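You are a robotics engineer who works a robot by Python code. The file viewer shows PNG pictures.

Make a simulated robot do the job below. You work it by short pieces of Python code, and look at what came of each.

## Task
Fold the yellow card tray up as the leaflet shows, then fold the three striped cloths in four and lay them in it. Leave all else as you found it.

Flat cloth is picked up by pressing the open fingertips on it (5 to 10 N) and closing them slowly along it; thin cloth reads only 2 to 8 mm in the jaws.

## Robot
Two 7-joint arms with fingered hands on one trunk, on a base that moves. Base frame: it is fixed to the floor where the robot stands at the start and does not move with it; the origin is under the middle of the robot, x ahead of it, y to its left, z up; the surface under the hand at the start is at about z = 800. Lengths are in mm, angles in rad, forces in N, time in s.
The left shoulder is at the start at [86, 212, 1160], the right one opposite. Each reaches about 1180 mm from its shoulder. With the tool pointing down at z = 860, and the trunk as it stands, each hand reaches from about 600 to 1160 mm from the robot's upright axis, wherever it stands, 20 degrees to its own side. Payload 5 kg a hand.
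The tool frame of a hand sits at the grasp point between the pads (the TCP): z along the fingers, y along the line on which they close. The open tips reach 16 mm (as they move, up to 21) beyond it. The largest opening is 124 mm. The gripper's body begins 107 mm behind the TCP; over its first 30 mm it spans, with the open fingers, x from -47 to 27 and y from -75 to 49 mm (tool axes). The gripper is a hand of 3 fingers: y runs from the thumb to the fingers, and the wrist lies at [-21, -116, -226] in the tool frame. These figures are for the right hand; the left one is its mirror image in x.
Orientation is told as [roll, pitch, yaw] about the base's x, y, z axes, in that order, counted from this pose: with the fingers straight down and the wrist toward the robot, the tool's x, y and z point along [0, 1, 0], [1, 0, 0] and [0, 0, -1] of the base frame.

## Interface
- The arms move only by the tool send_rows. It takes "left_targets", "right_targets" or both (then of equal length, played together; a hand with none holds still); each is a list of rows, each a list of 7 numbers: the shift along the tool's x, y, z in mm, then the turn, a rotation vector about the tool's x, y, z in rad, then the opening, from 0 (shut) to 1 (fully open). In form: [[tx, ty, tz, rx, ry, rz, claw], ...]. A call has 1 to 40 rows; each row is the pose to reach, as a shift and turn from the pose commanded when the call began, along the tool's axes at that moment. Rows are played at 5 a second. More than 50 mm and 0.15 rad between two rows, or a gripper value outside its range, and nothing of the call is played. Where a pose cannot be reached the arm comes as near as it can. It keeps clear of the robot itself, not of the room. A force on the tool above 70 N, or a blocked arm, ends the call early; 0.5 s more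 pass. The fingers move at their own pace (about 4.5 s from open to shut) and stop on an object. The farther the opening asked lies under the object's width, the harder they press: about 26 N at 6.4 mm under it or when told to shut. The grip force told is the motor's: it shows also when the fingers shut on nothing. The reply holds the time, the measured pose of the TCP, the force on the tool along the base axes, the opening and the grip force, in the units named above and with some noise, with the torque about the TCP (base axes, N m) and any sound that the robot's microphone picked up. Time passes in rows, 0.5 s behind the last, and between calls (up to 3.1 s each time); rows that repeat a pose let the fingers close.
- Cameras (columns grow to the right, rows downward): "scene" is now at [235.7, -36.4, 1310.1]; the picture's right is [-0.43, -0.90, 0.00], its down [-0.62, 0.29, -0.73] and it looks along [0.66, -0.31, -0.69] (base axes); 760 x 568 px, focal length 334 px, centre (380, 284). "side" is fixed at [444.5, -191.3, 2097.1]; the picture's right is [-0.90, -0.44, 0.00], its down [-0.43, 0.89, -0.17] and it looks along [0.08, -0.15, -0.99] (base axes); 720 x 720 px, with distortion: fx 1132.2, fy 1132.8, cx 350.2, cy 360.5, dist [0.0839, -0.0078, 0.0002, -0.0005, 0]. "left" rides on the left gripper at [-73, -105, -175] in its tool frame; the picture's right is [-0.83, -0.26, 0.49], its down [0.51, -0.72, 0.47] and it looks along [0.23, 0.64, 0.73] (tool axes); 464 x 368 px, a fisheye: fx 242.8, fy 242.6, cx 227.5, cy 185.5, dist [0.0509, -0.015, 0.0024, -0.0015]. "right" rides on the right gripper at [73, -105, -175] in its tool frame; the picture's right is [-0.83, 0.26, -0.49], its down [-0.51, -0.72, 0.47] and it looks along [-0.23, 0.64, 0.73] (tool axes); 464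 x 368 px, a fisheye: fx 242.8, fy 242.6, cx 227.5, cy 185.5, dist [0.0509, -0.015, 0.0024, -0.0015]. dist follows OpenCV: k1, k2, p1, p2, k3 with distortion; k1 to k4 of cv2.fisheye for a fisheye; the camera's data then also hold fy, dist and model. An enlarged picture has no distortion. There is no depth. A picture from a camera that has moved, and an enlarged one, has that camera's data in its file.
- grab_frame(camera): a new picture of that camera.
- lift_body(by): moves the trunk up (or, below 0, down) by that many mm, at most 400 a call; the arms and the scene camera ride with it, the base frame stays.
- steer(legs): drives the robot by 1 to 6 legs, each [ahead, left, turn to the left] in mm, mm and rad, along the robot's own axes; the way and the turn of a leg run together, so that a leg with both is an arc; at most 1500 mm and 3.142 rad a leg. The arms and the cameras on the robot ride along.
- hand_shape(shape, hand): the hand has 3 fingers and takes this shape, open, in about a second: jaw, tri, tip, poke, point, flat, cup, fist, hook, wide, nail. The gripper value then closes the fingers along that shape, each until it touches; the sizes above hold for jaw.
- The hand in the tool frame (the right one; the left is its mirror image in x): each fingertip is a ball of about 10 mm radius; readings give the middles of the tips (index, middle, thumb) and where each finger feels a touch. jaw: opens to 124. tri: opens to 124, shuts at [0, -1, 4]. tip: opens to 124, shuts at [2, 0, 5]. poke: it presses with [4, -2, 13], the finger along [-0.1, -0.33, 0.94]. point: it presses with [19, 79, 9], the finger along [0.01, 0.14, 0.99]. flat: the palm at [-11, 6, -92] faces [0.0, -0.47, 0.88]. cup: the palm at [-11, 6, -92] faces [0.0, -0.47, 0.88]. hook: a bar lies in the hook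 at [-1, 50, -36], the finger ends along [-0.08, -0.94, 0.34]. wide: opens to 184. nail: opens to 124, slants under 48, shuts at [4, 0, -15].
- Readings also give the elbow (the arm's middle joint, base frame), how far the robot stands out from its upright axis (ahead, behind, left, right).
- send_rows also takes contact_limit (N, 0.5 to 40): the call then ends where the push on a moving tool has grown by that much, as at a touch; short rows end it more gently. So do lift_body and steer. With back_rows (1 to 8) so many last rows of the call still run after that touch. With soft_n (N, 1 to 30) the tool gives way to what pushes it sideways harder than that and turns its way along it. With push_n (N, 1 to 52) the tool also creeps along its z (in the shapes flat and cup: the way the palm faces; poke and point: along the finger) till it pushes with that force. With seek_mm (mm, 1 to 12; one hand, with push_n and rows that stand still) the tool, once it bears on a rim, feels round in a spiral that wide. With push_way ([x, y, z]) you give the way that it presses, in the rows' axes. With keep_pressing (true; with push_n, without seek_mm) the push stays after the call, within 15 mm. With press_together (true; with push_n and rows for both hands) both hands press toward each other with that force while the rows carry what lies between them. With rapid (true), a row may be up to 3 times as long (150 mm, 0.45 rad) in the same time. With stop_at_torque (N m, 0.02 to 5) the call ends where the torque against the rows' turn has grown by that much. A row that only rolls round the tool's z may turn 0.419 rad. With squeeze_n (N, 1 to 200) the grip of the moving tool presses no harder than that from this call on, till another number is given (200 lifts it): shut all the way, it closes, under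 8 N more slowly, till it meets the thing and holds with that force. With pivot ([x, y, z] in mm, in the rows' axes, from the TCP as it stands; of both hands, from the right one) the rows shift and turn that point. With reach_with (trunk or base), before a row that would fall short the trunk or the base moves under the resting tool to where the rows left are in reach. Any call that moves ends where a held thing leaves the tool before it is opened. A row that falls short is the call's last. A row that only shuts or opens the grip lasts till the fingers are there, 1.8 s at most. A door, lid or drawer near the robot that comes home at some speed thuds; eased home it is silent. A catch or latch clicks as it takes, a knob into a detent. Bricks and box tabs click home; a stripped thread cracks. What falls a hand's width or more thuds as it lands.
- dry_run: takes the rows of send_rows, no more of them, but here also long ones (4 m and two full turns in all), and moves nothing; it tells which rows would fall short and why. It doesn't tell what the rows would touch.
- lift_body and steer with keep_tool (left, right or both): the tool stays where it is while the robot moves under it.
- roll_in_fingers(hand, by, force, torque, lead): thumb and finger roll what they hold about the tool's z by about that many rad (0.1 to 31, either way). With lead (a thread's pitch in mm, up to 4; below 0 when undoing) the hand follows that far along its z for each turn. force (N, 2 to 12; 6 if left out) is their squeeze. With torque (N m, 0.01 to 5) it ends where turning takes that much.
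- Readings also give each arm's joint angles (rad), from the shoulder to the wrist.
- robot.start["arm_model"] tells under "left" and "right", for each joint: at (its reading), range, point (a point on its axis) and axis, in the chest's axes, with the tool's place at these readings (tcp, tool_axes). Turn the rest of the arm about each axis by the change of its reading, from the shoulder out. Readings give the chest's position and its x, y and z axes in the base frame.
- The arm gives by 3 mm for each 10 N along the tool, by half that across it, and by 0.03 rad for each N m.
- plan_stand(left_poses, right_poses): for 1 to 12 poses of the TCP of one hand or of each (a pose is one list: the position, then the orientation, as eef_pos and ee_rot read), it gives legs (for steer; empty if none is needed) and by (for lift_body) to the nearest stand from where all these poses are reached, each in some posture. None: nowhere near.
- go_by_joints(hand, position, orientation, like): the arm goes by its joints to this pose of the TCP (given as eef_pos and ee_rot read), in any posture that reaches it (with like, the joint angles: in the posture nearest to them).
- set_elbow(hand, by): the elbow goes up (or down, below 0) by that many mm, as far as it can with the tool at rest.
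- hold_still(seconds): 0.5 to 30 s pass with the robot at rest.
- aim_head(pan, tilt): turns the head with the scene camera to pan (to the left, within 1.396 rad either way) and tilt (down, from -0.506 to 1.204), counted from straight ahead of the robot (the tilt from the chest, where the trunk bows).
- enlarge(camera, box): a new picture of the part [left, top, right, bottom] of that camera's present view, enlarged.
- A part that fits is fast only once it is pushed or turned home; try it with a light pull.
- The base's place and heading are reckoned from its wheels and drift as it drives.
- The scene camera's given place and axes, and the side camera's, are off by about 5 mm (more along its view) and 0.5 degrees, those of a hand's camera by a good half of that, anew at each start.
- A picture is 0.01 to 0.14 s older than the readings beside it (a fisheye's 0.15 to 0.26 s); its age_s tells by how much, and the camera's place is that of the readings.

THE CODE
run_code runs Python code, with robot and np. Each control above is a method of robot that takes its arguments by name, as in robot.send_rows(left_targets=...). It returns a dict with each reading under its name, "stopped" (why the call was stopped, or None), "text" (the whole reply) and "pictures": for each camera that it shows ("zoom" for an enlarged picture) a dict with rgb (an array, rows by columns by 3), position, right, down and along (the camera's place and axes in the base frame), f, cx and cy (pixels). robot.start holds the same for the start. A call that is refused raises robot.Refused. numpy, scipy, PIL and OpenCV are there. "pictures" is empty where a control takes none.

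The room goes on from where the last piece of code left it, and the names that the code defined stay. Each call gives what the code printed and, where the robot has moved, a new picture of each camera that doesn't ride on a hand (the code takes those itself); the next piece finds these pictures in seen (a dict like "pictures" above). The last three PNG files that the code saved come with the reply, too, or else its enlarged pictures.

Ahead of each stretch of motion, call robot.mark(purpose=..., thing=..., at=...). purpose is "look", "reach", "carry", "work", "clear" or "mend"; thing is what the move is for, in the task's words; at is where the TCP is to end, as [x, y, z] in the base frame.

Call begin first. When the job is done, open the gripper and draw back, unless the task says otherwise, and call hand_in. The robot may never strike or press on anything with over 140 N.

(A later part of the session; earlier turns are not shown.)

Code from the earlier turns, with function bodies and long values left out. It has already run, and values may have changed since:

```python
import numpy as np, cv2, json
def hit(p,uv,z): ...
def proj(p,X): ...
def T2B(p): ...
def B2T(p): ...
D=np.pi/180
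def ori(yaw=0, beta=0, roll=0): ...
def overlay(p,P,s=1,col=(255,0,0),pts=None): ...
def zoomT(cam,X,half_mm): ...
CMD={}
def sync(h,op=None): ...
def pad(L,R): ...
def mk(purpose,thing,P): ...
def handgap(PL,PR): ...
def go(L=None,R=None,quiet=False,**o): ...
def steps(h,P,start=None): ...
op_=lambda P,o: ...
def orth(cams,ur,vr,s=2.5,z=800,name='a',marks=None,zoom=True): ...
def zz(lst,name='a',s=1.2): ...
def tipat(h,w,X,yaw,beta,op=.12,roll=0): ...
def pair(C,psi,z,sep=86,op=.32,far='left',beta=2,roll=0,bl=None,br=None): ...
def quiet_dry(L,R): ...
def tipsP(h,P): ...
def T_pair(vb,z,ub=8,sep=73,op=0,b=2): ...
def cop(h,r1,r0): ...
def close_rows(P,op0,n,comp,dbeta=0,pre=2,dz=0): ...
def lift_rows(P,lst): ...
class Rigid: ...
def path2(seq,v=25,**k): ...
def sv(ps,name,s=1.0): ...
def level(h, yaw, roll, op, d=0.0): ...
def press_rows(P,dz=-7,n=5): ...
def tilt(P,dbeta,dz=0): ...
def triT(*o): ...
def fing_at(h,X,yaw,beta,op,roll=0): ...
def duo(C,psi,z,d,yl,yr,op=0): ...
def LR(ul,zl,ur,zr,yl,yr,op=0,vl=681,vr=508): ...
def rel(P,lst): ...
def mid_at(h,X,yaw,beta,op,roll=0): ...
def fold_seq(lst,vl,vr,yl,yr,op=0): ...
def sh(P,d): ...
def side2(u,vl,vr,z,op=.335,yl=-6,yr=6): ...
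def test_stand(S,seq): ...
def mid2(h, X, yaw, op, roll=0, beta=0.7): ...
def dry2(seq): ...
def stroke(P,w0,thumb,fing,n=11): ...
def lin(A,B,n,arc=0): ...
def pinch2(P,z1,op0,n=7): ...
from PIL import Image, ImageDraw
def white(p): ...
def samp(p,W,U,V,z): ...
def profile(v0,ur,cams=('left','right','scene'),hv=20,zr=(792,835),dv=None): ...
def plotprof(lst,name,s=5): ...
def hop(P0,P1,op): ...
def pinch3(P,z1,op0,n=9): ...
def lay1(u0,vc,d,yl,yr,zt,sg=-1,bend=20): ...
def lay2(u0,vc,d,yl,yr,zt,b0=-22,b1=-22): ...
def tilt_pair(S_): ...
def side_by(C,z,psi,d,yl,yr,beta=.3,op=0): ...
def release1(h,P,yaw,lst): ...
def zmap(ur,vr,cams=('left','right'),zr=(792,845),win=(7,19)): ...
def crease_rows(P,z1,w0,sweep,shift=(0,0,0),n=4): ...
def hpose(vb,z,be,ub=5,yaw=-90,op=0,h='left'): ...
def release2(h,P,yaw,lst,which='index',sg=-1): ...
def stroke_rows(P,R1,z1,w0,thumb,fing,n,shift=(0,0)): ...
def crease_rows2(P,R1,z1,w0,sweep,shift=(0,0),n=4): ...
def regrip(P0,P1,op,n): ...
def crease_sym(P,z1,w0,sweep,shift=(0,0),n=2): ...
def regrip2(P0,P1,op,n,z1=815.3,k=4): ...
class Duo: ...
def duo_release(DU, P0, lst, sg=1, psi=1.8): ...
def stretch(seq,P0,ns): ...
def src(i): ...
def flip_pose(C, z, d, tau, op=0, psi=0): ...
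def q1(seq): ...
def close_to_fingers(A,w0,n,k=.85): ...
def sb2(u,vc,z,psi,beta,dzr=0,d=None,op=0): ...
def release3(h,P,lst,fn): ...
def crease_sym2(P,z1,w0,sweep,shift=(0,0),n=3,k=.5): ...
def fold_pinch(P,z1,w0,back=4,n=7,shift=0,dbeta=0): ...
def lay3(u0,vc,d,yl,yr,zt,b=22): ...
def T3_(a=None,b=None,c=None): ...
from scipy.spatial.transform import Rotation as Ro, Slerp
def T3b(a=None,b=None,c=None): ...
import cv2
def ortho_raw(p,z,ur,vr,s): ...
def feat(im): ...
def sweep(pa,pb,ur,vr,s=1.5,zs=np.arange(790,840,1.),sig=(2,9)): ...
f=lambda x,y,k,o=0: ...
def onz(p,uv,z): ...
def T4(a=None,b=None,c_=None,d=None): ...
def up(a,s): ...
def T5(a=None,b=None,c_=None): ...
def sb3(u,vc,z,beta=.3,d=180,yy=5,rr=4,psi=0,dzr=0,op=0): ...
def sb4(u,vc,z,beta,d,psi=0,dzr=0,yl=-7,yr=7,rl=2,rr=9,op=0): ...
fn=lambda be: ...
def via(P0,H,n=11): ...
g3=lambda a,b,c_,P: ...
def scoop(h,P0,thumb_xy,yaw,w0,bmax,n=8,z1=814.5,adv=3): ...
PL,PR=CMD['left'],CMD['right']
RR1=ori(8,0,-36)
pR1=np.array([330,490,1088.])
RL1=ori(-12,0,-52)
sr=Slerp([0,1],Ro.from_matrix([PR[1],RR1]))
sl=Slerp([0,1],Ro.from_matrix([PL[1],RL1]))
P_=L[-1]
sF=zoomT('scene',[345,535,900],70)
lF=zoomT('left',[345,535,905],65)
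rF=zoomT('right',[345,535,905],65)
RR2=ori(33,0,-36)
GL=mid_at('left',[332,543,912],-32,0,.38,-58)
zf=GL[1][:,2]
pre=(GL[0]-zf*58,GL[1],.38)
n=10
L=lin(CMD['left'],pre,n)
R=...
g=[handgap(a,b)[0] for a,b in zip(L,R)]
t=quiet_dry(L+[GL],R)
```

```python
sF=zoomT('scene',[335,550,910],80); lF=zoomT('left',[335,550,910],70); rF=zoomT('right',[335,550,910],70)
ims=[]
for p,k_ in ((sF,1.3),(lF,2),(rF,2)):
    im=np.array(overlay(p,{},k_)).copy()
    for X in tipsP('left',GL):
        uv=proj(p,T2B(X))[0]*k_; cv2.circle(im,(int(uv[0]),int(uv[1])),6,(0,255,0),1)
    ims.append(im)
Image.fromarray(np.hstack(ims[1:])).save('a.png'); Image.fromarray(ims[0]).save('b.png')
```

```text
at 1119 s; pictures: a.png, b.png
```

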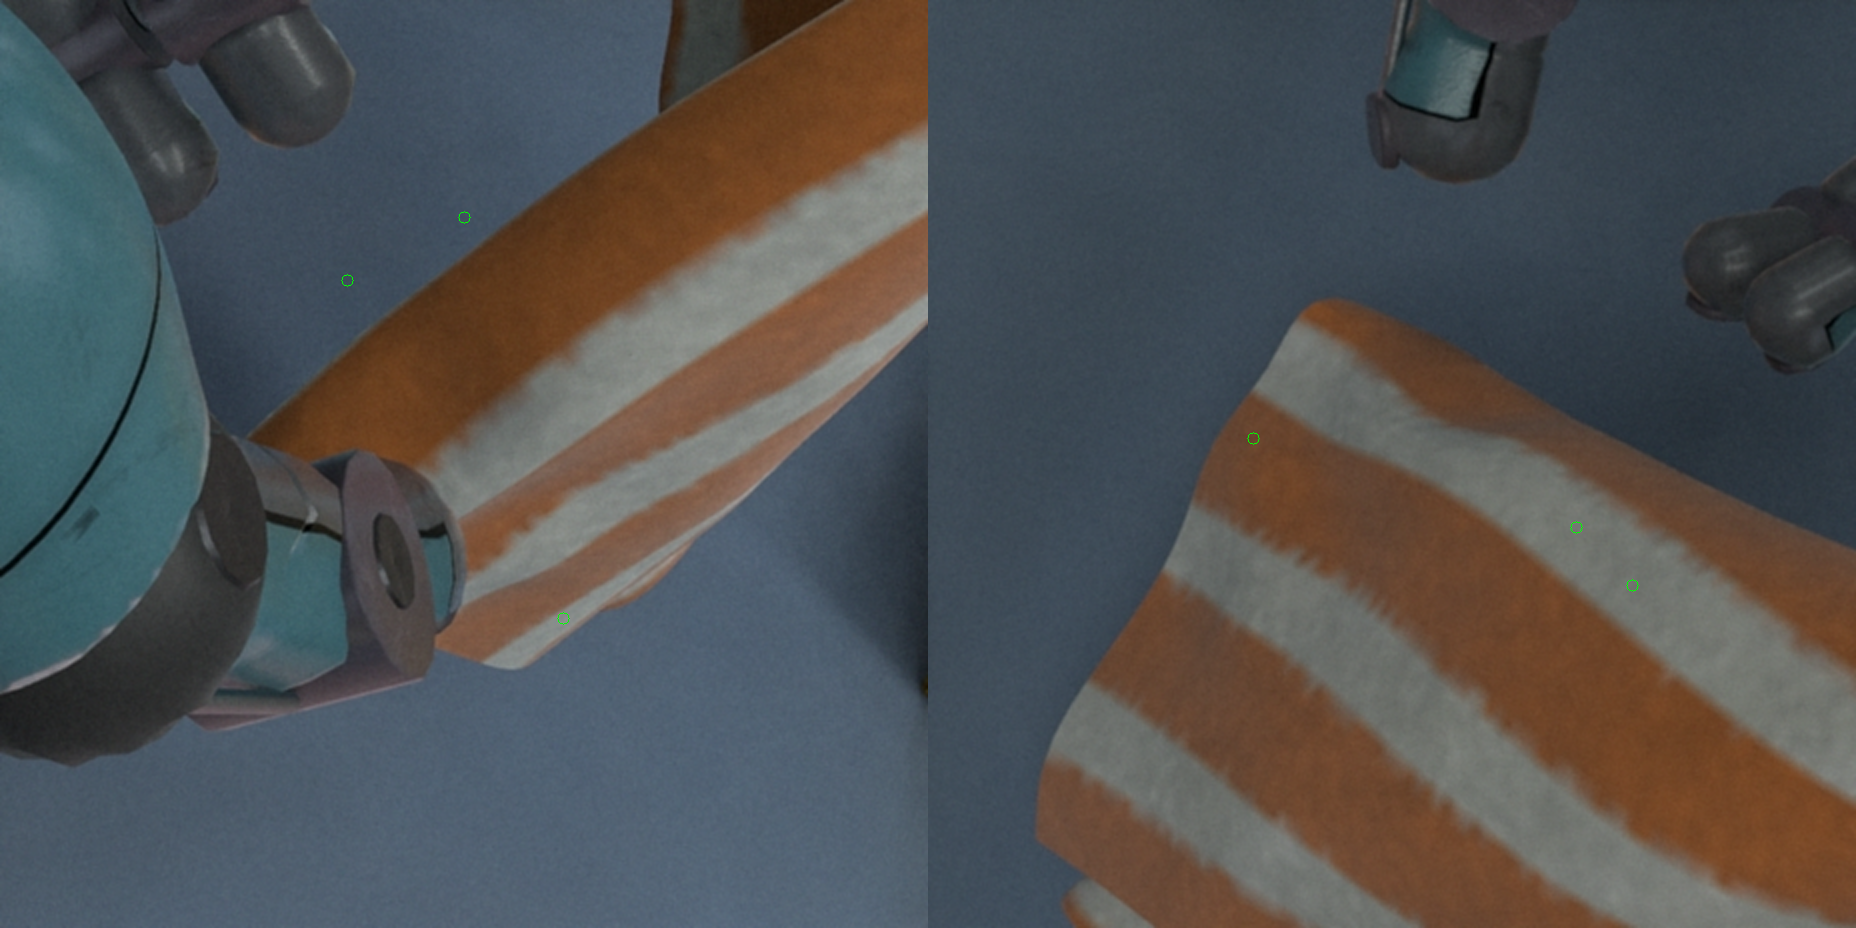

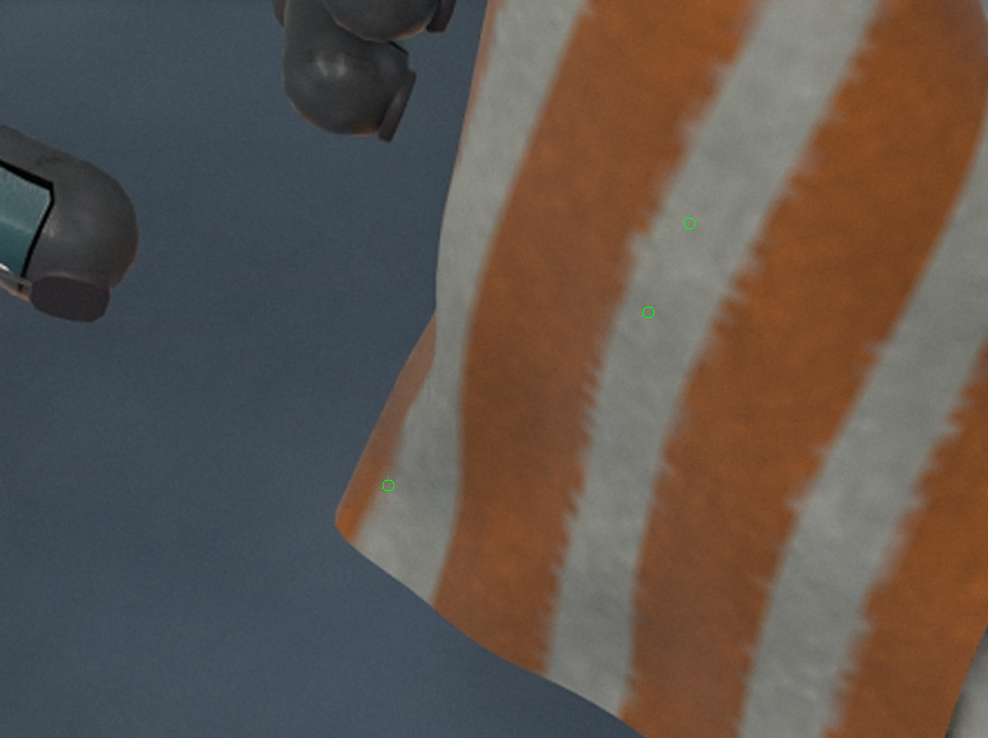

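```python
def dens(pl,k_,o=0,n=200):
    pl=(np.array(pl,float)-[o,0])/k_; s=np.r_[0,np.cumsum(np.linalg.norm(np.diff(pl,axis=0),axis=1))]; t=np.linspace(0,s[-1],n)
    return np.stack([np.interp(t,s,pl[:,0]),np.interp(t,s,pl[:,1])],1)
def curve3(pa,ca,pb,cb,zs):
    out=[]
    for z in zs:
        A=np.array([B2T(hit(pa,uv,z))[0] for uv in ca]); B=np.array([B2T(hit(pb,uv,z))[0] for uv in cb])
        d=np.linalg.norm(A[:,None]-B[None],axis=2); i,j=np.unravel_index(d.argmin(),d.shape); out.append((z,((A[i]+B[j])/2)[:2].round(1),round(d.min(),1)))
    return out
zs=[880,895,910,925,940]
cl={'c1':dens([(430,465),(500,400),(580,340),(680,275),(780,205),(920,130)],2),'c2':dens([(462,517),(600,420),(700,355),(800,290),(925,212)],2),'c3':dens([(465,590),(560,500),(700,425),(920,300)],2),'c0':dens([(255,432),(370,328),(500,228),(660,112),(845,0)],2)}
cr={'c1':dens([(1303,322),(1380,365),(1440,420),(1530,440),(1650,520),(1760,600),(1855,670)],2,928),'c2':dens([(1253,393),(1340,445),(1430,480),(1540,565),(1680,675),(1855,805)],2,928),'c3':dens([(1195,503),(1330,565),(1430,660),(1560,770),(1700,870)],2,928),'c0':dens([(1335,298),(1450,350),(1580,422),(1855,550)],2,928)}
cs={'c2':dens([(432,603),(457,520),(462,400),(480,280),(530,130),(585,0)],1.3),'c3':dens([(548,675),(570,530),(595,390),(640,235),(740,30)],1.3)}
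for k_ in ('c0','c1','c2','c3'):
    print(k_,'LR',curve3(lF,cl[k_],rF,cr[k_],zs))
    if k_ in cs: print(k_,'LS',curve3(lF,cl[k_],sF,cs[k_],zs)); print(k_,'RS',curve3(rF,cr[k_],sF,cs[k_],zs))
print('end c2',triT((sF,f(432,603,1.3)),(rF,f(1253,393,2,928))),'end c1',triT((sF,f(355,545,1.3)),(rF,f(1303,322,2,928))))
print(tipsP('left',GL))
```

```text
c0 LR [(880, array([361.5, 560.2]), np.float64(14.5)), (895, array([355.1, 566.4]), np.float64(0.3)), (910, array([354.1, 558.9]), np.float64(0.2)), (925, array([352.6, 551.9]), np.float64(0.2)), (940, array([350.2, 546.6]), np.float64(0.2))]
c1 LR [(880, array([344.2, 543. ]), np.float64(35.8)), (895, array([339.1, 550.5]), np.float64(19.0)), (910, array([333.6, 558.7]), np.float64(2.6)), (925, array([331.9, 555.7]), np.float64(0.2)), (940, array([330.5, 552.3]), np.float64(0.2))]
c2 LR [(880, array([330.1, 543.4]), np.float64(27.2)), (895, array([326.1, 550.7]), np.float64(10.6)), (910, array([322.9, 553.9]), np.float64(0.3)), (925, array([320.8, 549.6]), np.float64(0.3)), (940, array([317.8, 542.8]), np.float64(0.3))]
c2 LS [(880, array([323.5, 547.7]), np.float64(31.1)), (895, array([322.6, 551.7]), np.float64(10.9)), (910, array([322.8, 553.5]), np.float64(0.3)), (925, array([320.6, 548.8]), np.float64(0.1)), (940, array([318.1, 543.3]), np.float64(0.1))]
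c2 RS [(880, array([329. , 562.8]), np.float64(0.2)), (895, array([326.1, 557.4]), np.float64(0.3)), (910, array([323. , 553.7]), np.float64(0.2)), (925, array([321.6, 548.8]), np.float64(0.3)), (940, array([317.3, 543.3]), np.float64(0.0))]
c3 LR [(880, array([315.2, 544.3]), np.float64(3.6)), (895, array([314.3, 541.5]), np.float64(0.2)), (910, array([312.8, 535.3]), np.float64(0.2)), (925, array([308.7, 528.8]), np.float64(0.2)), (940, array([304.9, 522.3]), np.float64(0.2))]
c3 LS [(880, array([313.8, 543.7]), np.float64(1.2)), (895, array([314. , 539.6]), np.float64(0.2)), (910, array([312.6, 534.3]), np.float64(0.3)), (925, array([308.9, 529.3]), np.float64(0.3)), (940, array([305. , 522.9]), np.float64(0.1))]
c3 RS [(880, array([317.9, 544.3]), np.float64(0.2)), (895, array([316.6, 539.5]), np.float64(0.3)), (910, array([313.4, 534.4]), np.float64(0.1)), (925, array([308.9, 529. ]), np.float64(0.3)), (940, array([304.8, 522.9]), np.float64(0.3))]
end c2 (array([329.5, 567.5, 870.3]), [0.3, 0.3]) end c1 (array([337.6, 578.7, 876.8]), [0.1, 0.1])
[array([357.8, 520.8, 919.1]), array([364.9, 531.5, 898.5]), array([303.6, 561.3, 912.3])]
at 1119 s; pictures: none, as the robot has not moved
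```

```python
sync('left',.38)
GL=mid_at('left',[340.5,546,917],-50,0,.40,-58); zf=GL[1][:,2]; pre=(GL[0]-zf*42,GL[1],.40)
L=lin(CMD['left'],pre,4)+lin(pre,GL,4)+[(GL[0],GL[1],o) for o in np.linspace(.36,0,10)]+[op_(GL,0)]*2
print(pre[0],tipsP('left',pre),tipsP('left',GL))
g=min(handgap(a,CMD['right'])[0] for a in L); t=quiet_dry(L,None); print(g,t)
if t.startswith('every') and g>10:
    mk('mend','orange striped cloth',L)
    r=go(L,None); print(r['left_fingertips'])
    zz([('scene',[335,530,950],170),('left',[341,545,915],70),('right',[341,545,915],70)],'a',1.1)
```

```text
[371.08 571.1  941.72] [array([386.2, 538.9, 946.3]), array([396.3, 546.9, 925.8]), array([345.7, 596. , 939.6])] [array([359. , 516. , 924.1]), array([369. , 524. , 903.5]), array([318.4, 573.1, 917.3])]
123.2 every row is in reach
t 1124.4 stopped None
  left T [344.44 547.82 919.3 ] rpy [-57.81   0.11 -49.46] F [ 0.12 -0.28  0.7 ] w 5.2 g 25.8 elb [-12. 834. 975.]
  right T [ 329.81  490.68 1087.7 ] rpy [-36.27   0.    33.16] F [-0.92 -0.39 -1.2 ] w 5.8 g 25.4 elb [  53.   98. 1249.]
   > left_mean force: [0.06, -0.26, 0.31]
   > right_mean force: [-1.12, -0.02, -0.83]
   > left joints allow a turn about the tool's z of: [0.698, -2.094]
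[[-6.9, 12.1, 4.2], [14.9, 7.0, 2.0], [-0.1, -6.1, 1.0]]
at 1126 s; pictures: scene, side, a.png
```

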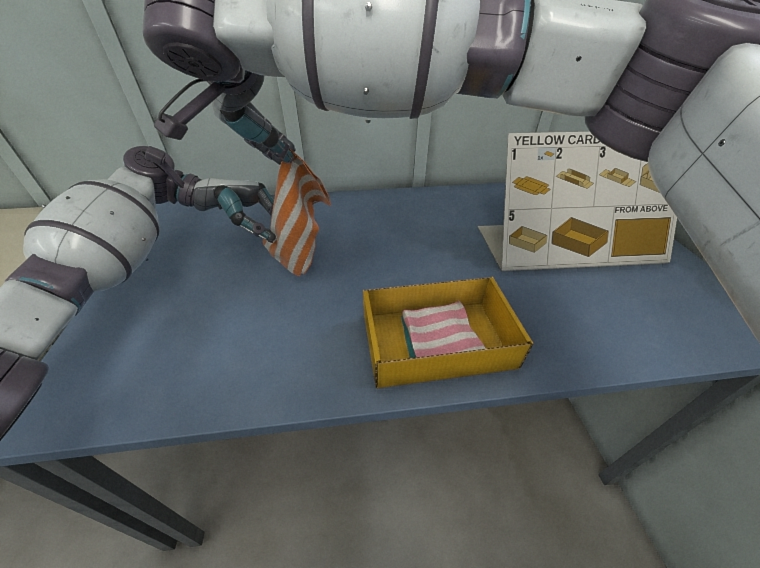

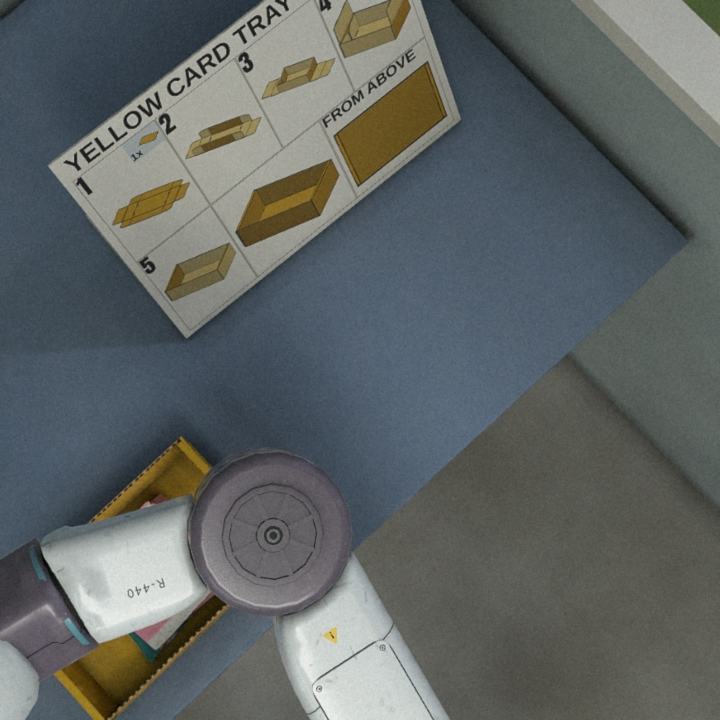

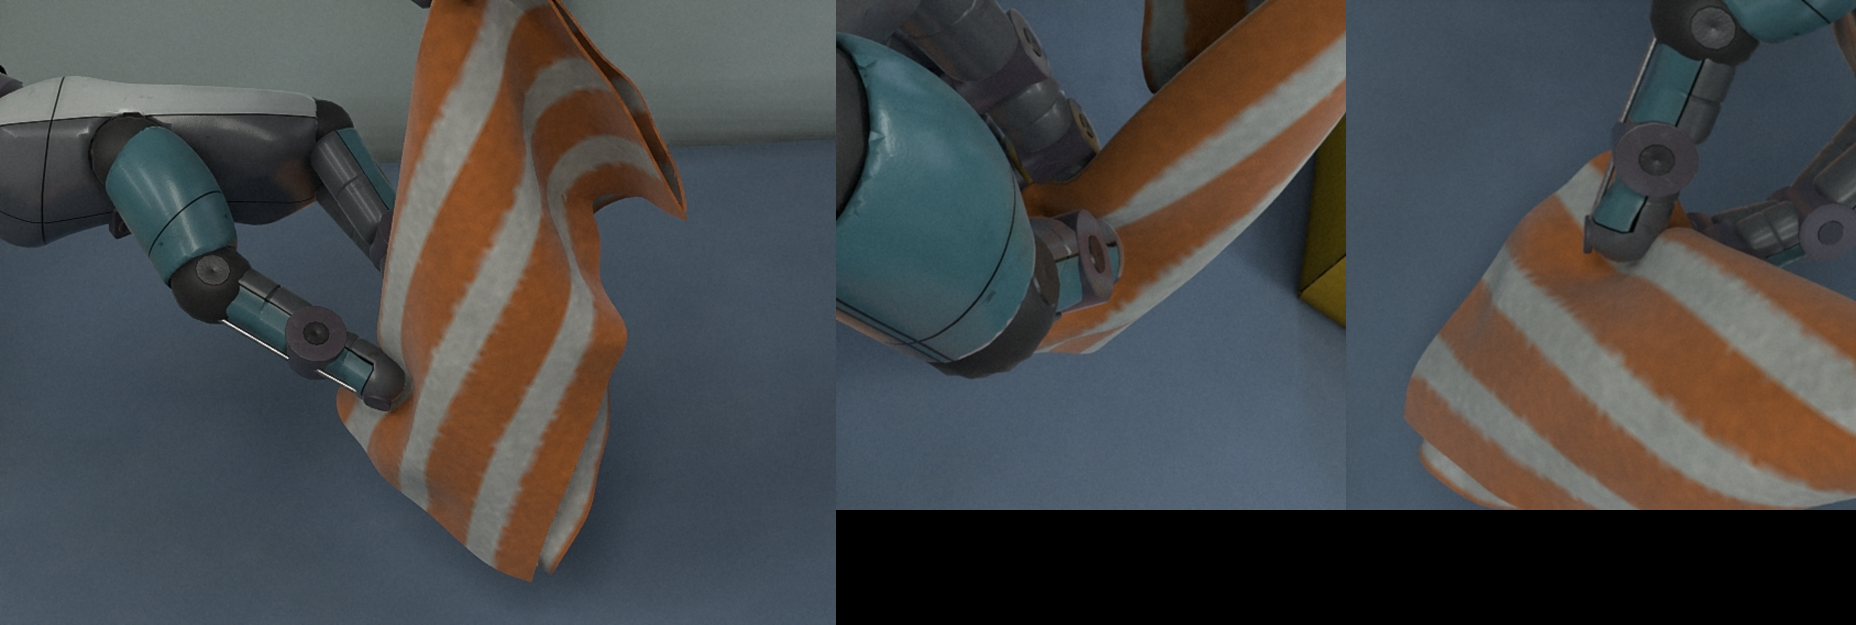

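```python
sync('left',0); sync('right',0)
PL,PR=CMD['left'],CMD['right']; d0=np.linalg.norm(PL[0]-PR[0])
K=dict(yl=-7,yr=7,rl=3,rr=6)
EL,ER=sb4(322,580,934,-20,177,0,-14,**K)
C0=(PL[0]+PR[0])/2; e0=(PL[0]-PR[0])/d0; C1=(EL[0]+ER[0])/2; d1=np.linalg.norm(EL[0]-ER[0]); e1=(EL[0]-ER[0])/d1
sl=Slerp([0,1],Ro.from_matrix([PL[1],EL[1]])); sr=Slerp([0,1],Ro.from_matrix([PR[1],ER[1]]))
n=16; L=[];R=[]
for i in range(1,n+1):
    t=i/n; s=t*t*(3-2*t)*.6+.4*t
    e=e0*(1-s)+e1*s; e/=np.linalg.norm(e); C=C0*(1-s)+C1*s+[0,0,22*np.sin(np.pi*s)]; d=d0*(1-s)+d1*s
    L.append((C+e*d/2,sl(s).as_matrix(),0)); R.append((C-e*d/2,sr(s).as_matrix(),0))
g=[handgap(a,b)[0] for a,b in zip(L,R)]; t=quiet_dry(L,R); print(d0,d1,np.round(g),t,steps('left',L),steps('right',R))
if t.startswith('every') and min(g)>10:
    mk('mend','orange striped cloth',R)
    r=go(L,R)
    c=np.array([305,590,875.])
    ps=zoomT('scene',c,170); pl_=zoomT('left',c,140); pr_=zoomT('right',c,140)
    Image.fromarray(np.hstack([np.pad(im,((0,653-im.shape[0]),(0,0),(0,0))) for im in (overlay(p,{},1.15) for p in (ps,pl_,pr_))])).save('a.png')
    zz([('scene',[315,690,885],80),('scene',[315,490,885],80)],'b',1.25)
```

```text
178.43096704327985 177.55280904564702 [122. 120. 119. 118. 116. 113. 112. 112.  95.  77.  62.  48.  37.  28.  22.  18.] every row is in reach (np.float64(11.859784454513248), np.float64(0.09471740934000636)) (np.float64(15.96896981308438), np.float64(0.08245074885343098))
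t 1129.6 stopped None
  left T [322.72 668.16 926.4 ] rpy [ 0.23 19.88 -7.75] F [-0.07 -0.35  0.1 ] w 4.9 g 26.0 elb [ -55.  946. 1074.]
  right T [321.81 491.83 941.6 ] rpy [ 8.88 19.88  7.43] F [ 0.18  0.84 -0.9 ] w 5.8 g 25.8 elb [  52.   69. 1111.]
   > left joints allow a turn about the tool's z of: [1.92, -1.92]
   > right joints allow a turn about the tool's z of: [1.92, -2.094]
at 1131 s; pictures: scene, side, a.png, b.png
```

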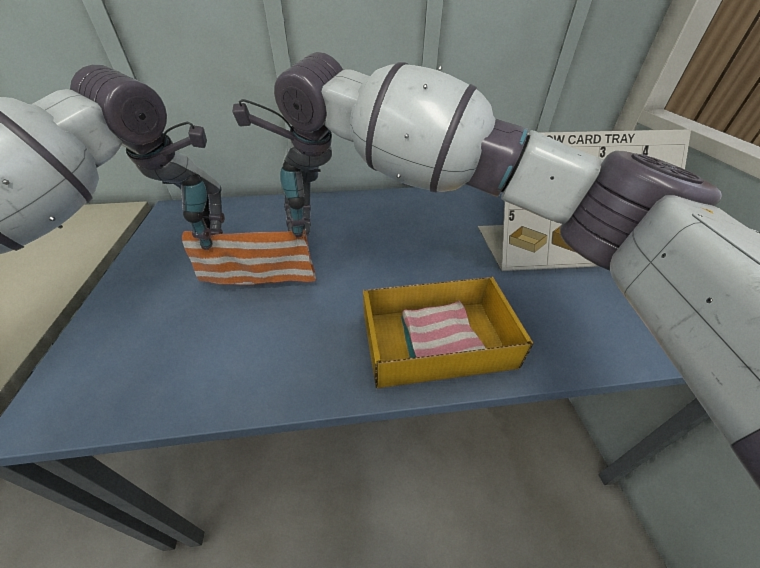

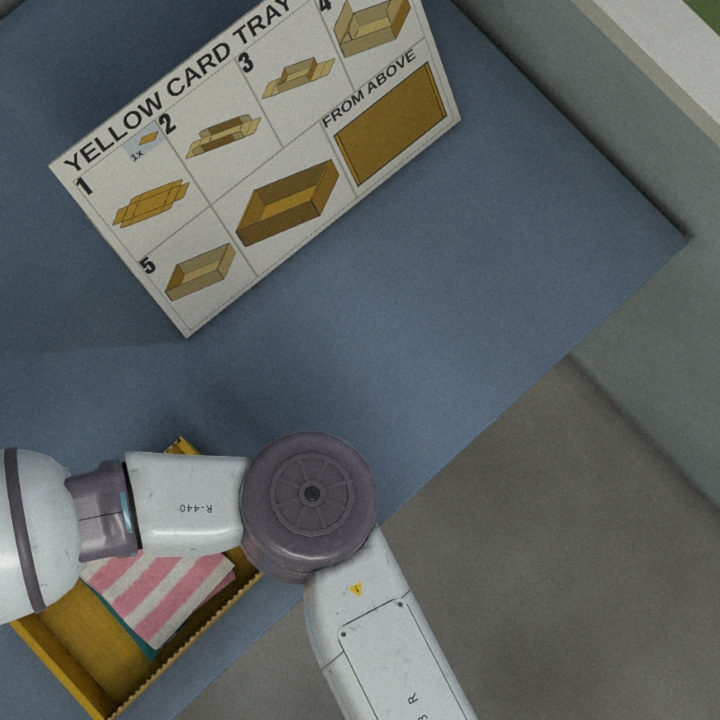

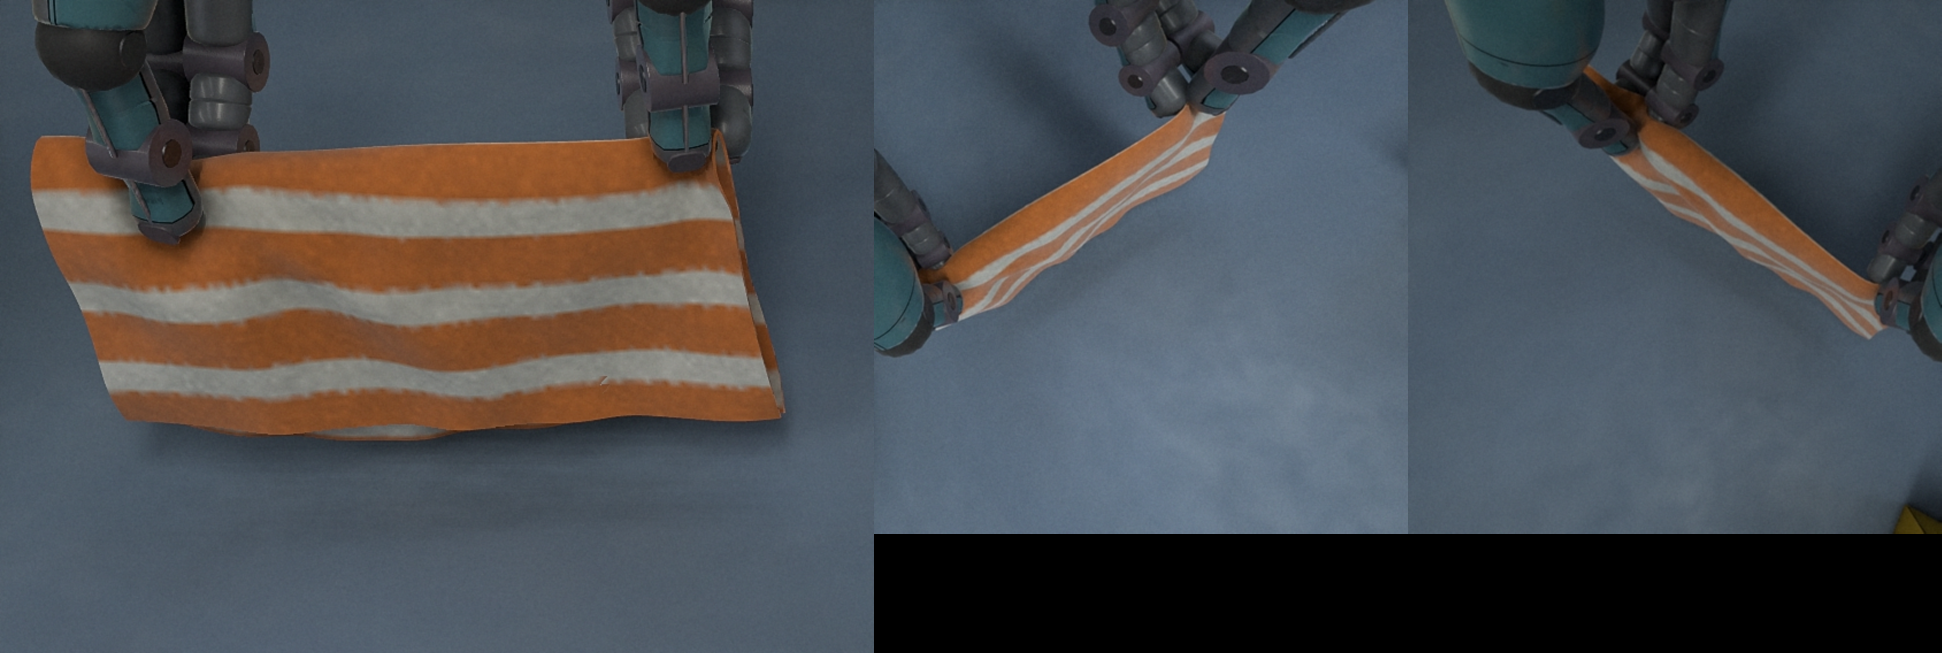

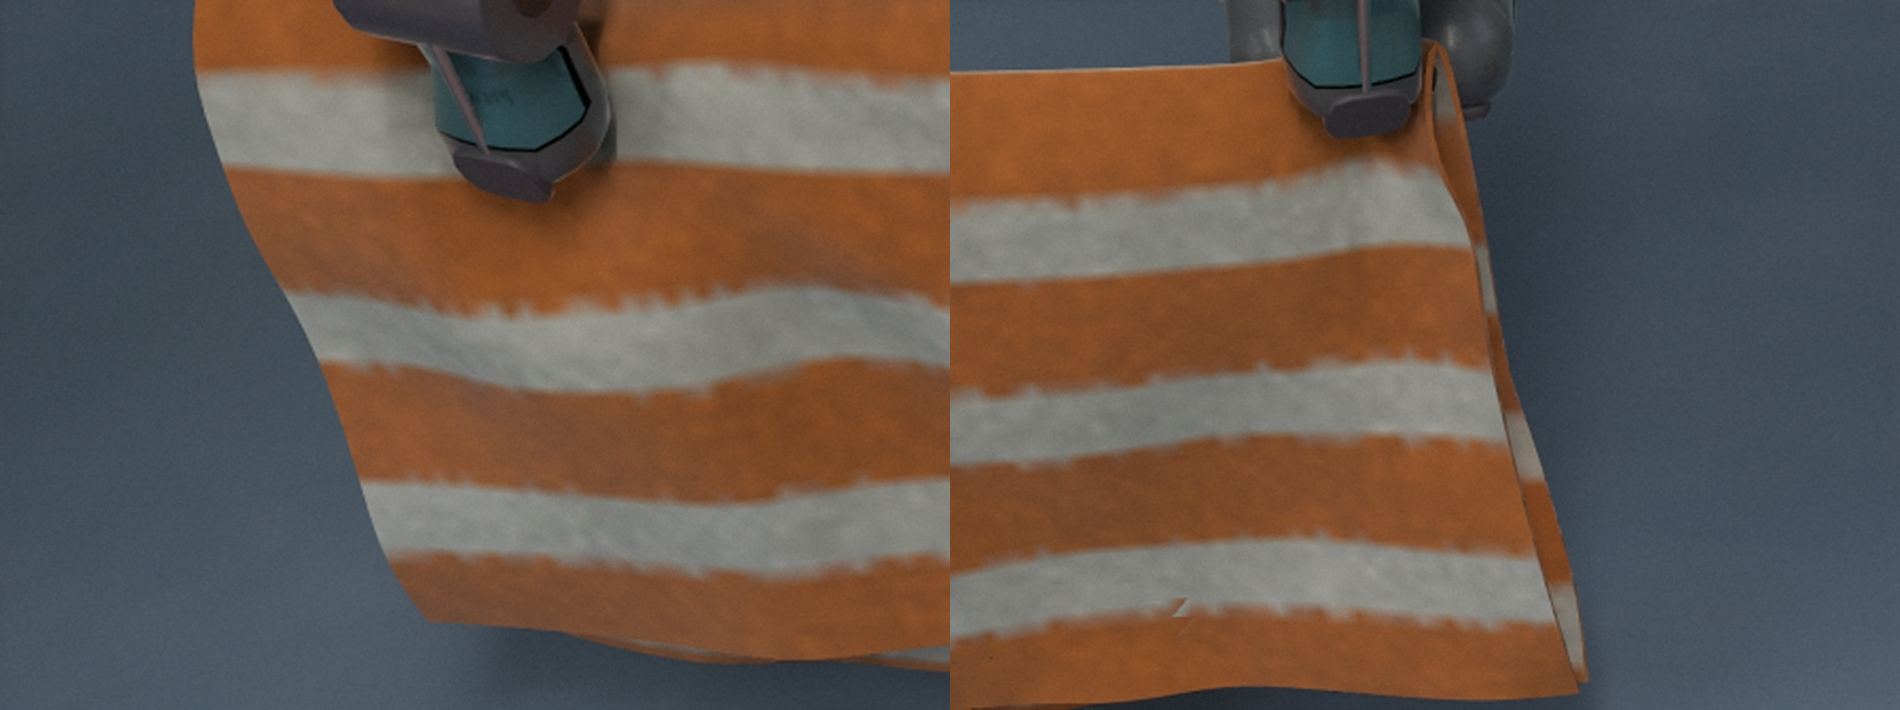

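```python
print([B2T(hit(ps,np.array([127,420])/1.15,z)).round(0) for z in (815,825,835)], T4((781,417),(1206,163),(1871,338)))
sync('left',0); sync('right',0)
for yl,rl,yr,rr in((0,3,8,10),(2,2,9,11),(3,3,10,12)):
    print(yl,rl,yr,rr,handgap(*sb4(322,580,910,-22,177,0,-14,yl=yl,yr=yr,rl=rl,rr=rr)))
```

```text
[array([[337., 727., 815.]]), array([[325., 720., 825.]]), array([[313., 714., 835.]])] (array([296.8, 455.9, 815.4]), [4.0, 6.5, 9.9])
0 3 8 10 (np.float64(18.7), 'cam', 'cam')
2 2 9 11 (np.float64(22.9), 'cam', 'cam')
3 3 10 12 (np.float64(23.2), 'cam', 'cam')
at 1131 s; pictures: none, as the robot has not moved
```

```python
K=dict(yl=1,yr=8,rl=2,rr=10); u0=314; vc=580
seq=[sb4(u0,vc,914,-22,177,0,-15,**K),sb4(u0+14,vc,901,-22,177,0,-15,**K),sb4(u0+46,vc,893,-22,177,0,-15,**K),sb4(u0+74,vc,866,-22,176.5,1.5,-12,**K),sb4(u0+108,vc,835,-22,176,3.5,-5,**K),sb4(u0+128,vc,824,-22,176,5,-2,**K)]
L,R=path2(seq,v=11); g=min(handgap(a,b)[0] for a,b in zip(L,R)); t=quiet_dry(L,R); print(len(L),g,t,tipsP('right',R[-1]))
if t.startswith('every') and g>8:
    mk('work','orange striped cloth',R)
    r=go(L,R)
    zz([('scene',[400,600,810],170),('left',[400,600,810],140),('right',[400,590,810],140)],'a',1.15)
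    orth(['scene','left','right'],(290,500),(450,750),s=2.0,z=802,name='b')
```

```text
18 18.6 every row is in reach [array([456.7, 502.9, 819.3]), array([458.2, 479.3, 814.2]), array([438.4, 491.3, 826.4])]
t 1135.0 stopped None
  left T [433.42 668.15 823.2 ] rpy [ 2.46 22.17  1.13] F [-0.28 -0.12  0.  ] w 4.9 g 25.6 elb [   5.  852. 1048.]
  right T [449.89 491.63 824.8 ] rpy [12.83 21.72  8.52] F [ 0.18  0.84 -0.8 ] w 5.8 g 25.7 elb [  64.  171. 1066.]
   > left joints allow a turn about the tool's z of: [1.047, -1.047]
   > right joints allow a turn about the tool's z of: [0.873, -0.873]
at 1140 s; pictures: scene, side, a.png, b.png
```

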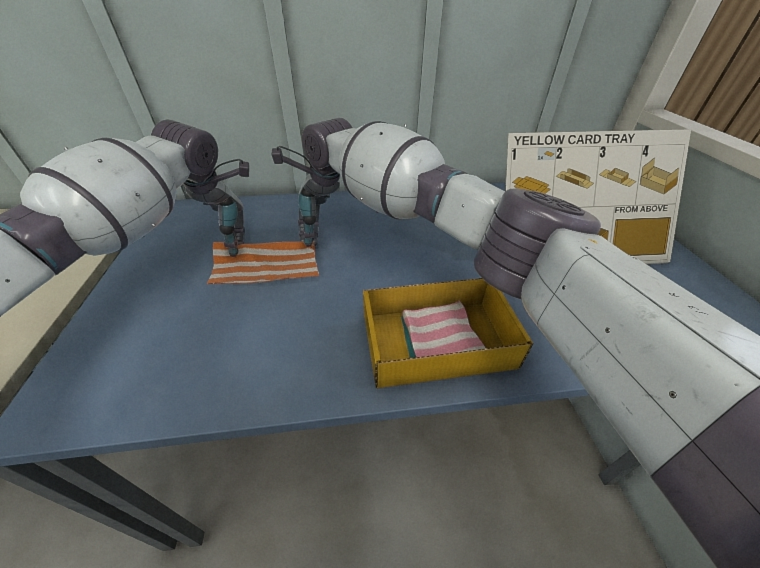

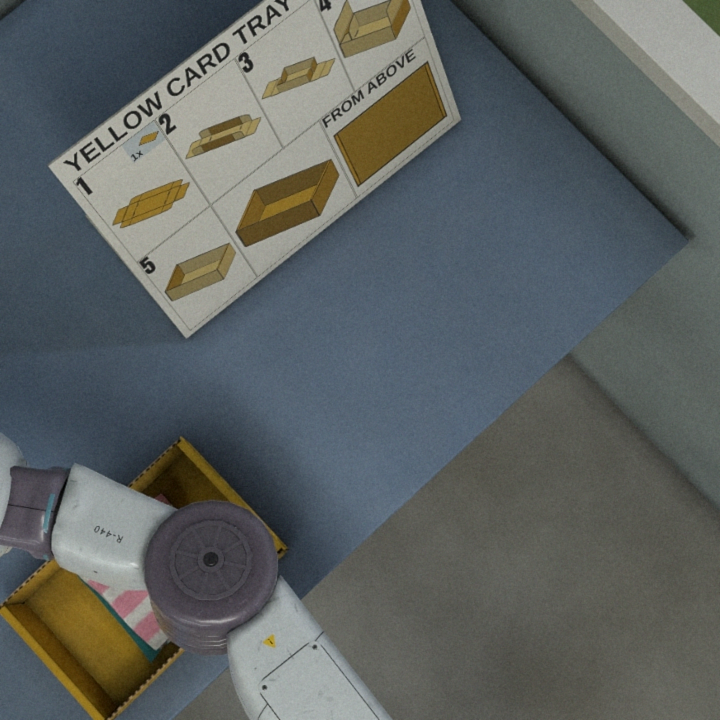

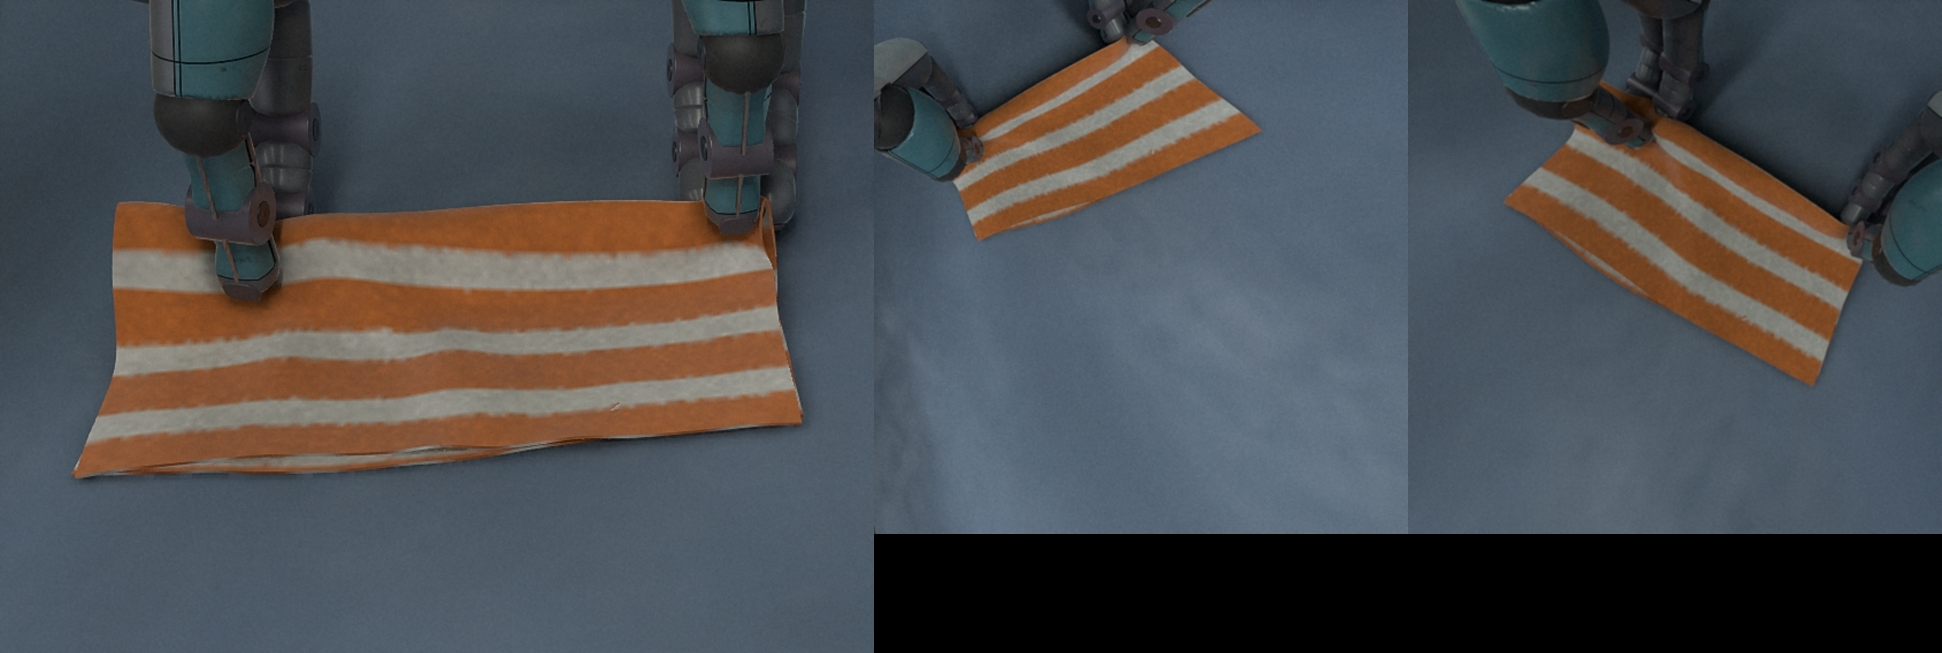

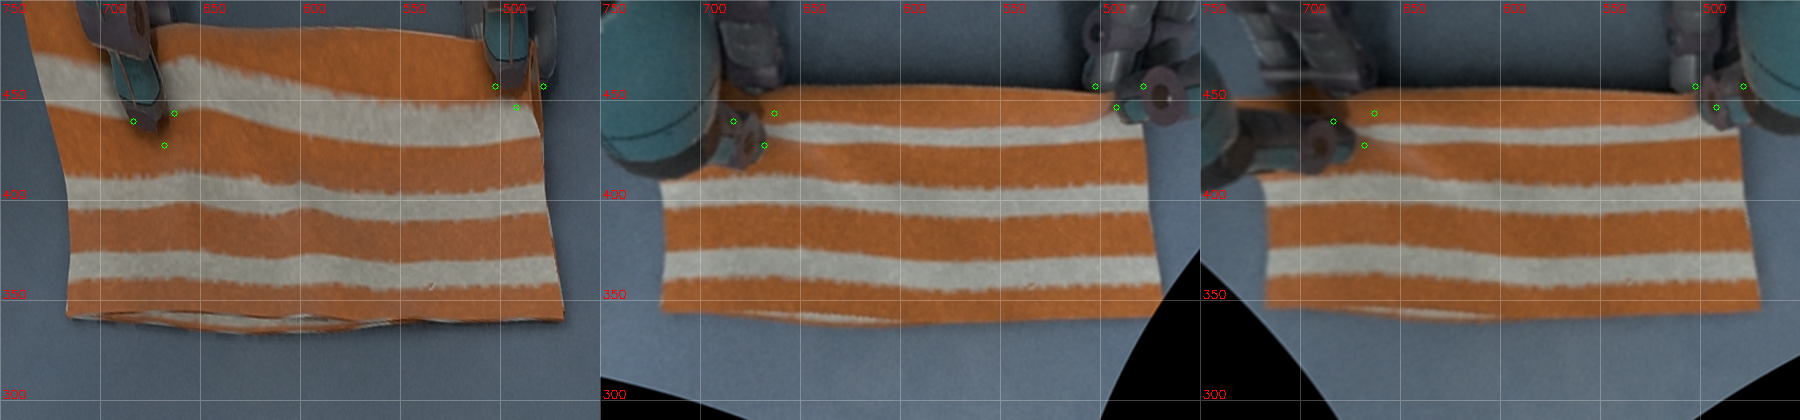

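```python
def fn(be):
    s=1+be/22
    return sb4(400,590,830,be,177,yl=1-6*s,yr=8+2*s,rl=2*(1-s),rr=10-4*s)
lstR=[(0,1,.09,-21),(0,2,.16,-18),(1,2.5,.23,-14),(4,2,.29,-10),(8,3,.32,-6),(9,14,.32,-3),(4,34,.31,0)]
lstL=[(0,0,.09,-21),(0,1,.16,-18),(2,1,.23,-14),(9,0,.29,-10),(17,0,.32,-6),(20,10,.32,-3),(14,34,.31,0)]
a=release3('left',CMD['left'],lstL,fn); b=release3('right',CMD['right'],lstR,fn)
L,R=stretch(list(zip(a,b)),(CMD['left'],CMD['right']),[2,2,1,1,1,1,2])
end=((np.array([448,680,885.]),ori(-30,.5,0),.27),(np.array([403,500,885.]),ori(32,.5,0),.27))
L+=lin(L[-1],end[0],5); R+=lin(R[-1],end[1],5)
g=[handgap(x,y)[0] for x,y in zip(L,R)]; t=quiet_dry(L,R); zmin=min(min(t_[2] for t_ in tipsP('right',p)) for p in R); print(len(L),np.round(g),t,min(min(t_[2] for t_ in tipsP('left',p)) for p in L),zmin)
if t.startswith('every') and min(g)>10 and zmin>810.5:
    mk('clear','orange striped cloth',R)
    r=go(L,R)
    zz([('scene',[405,592,805],160),('left',[405,600,805],140),('right',[405,585,805],140)],'a',1.15)
    orth(['scene','left','right'],(310,500),(440,740),s=2.0,z=802,name='b')
```

```text
15 [ 19.  19.  19.  19.  19.  18.  18.  19.  19.  19.  38.  59.  80. 102. 101.] every row is in reach 812.4 812.6
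t 1147.9 stopped None
  left T [447.49 681.56 885.7 ] rpy [  0.17  -0.17 -29.87] F [-0.13  0.05  0.  ] w 33.1 g 0.1 elb [ -47.  928. 1049.]
  right T [402.65 499.62 884.7 ] rpy [-0.23 -0.46 31.73] F [-0.25  0.33 -0.6 ] w 33.6 g 0.0 elb [  49.   66. 1090.]
   > left joints allow a turn about the tool's z of: [1.222, -2.793]
   > right joints allow a turn about the tool's z of: [2.443, -1.571]
at 1148 s; pictures: scene, side, a.png, b.png
```

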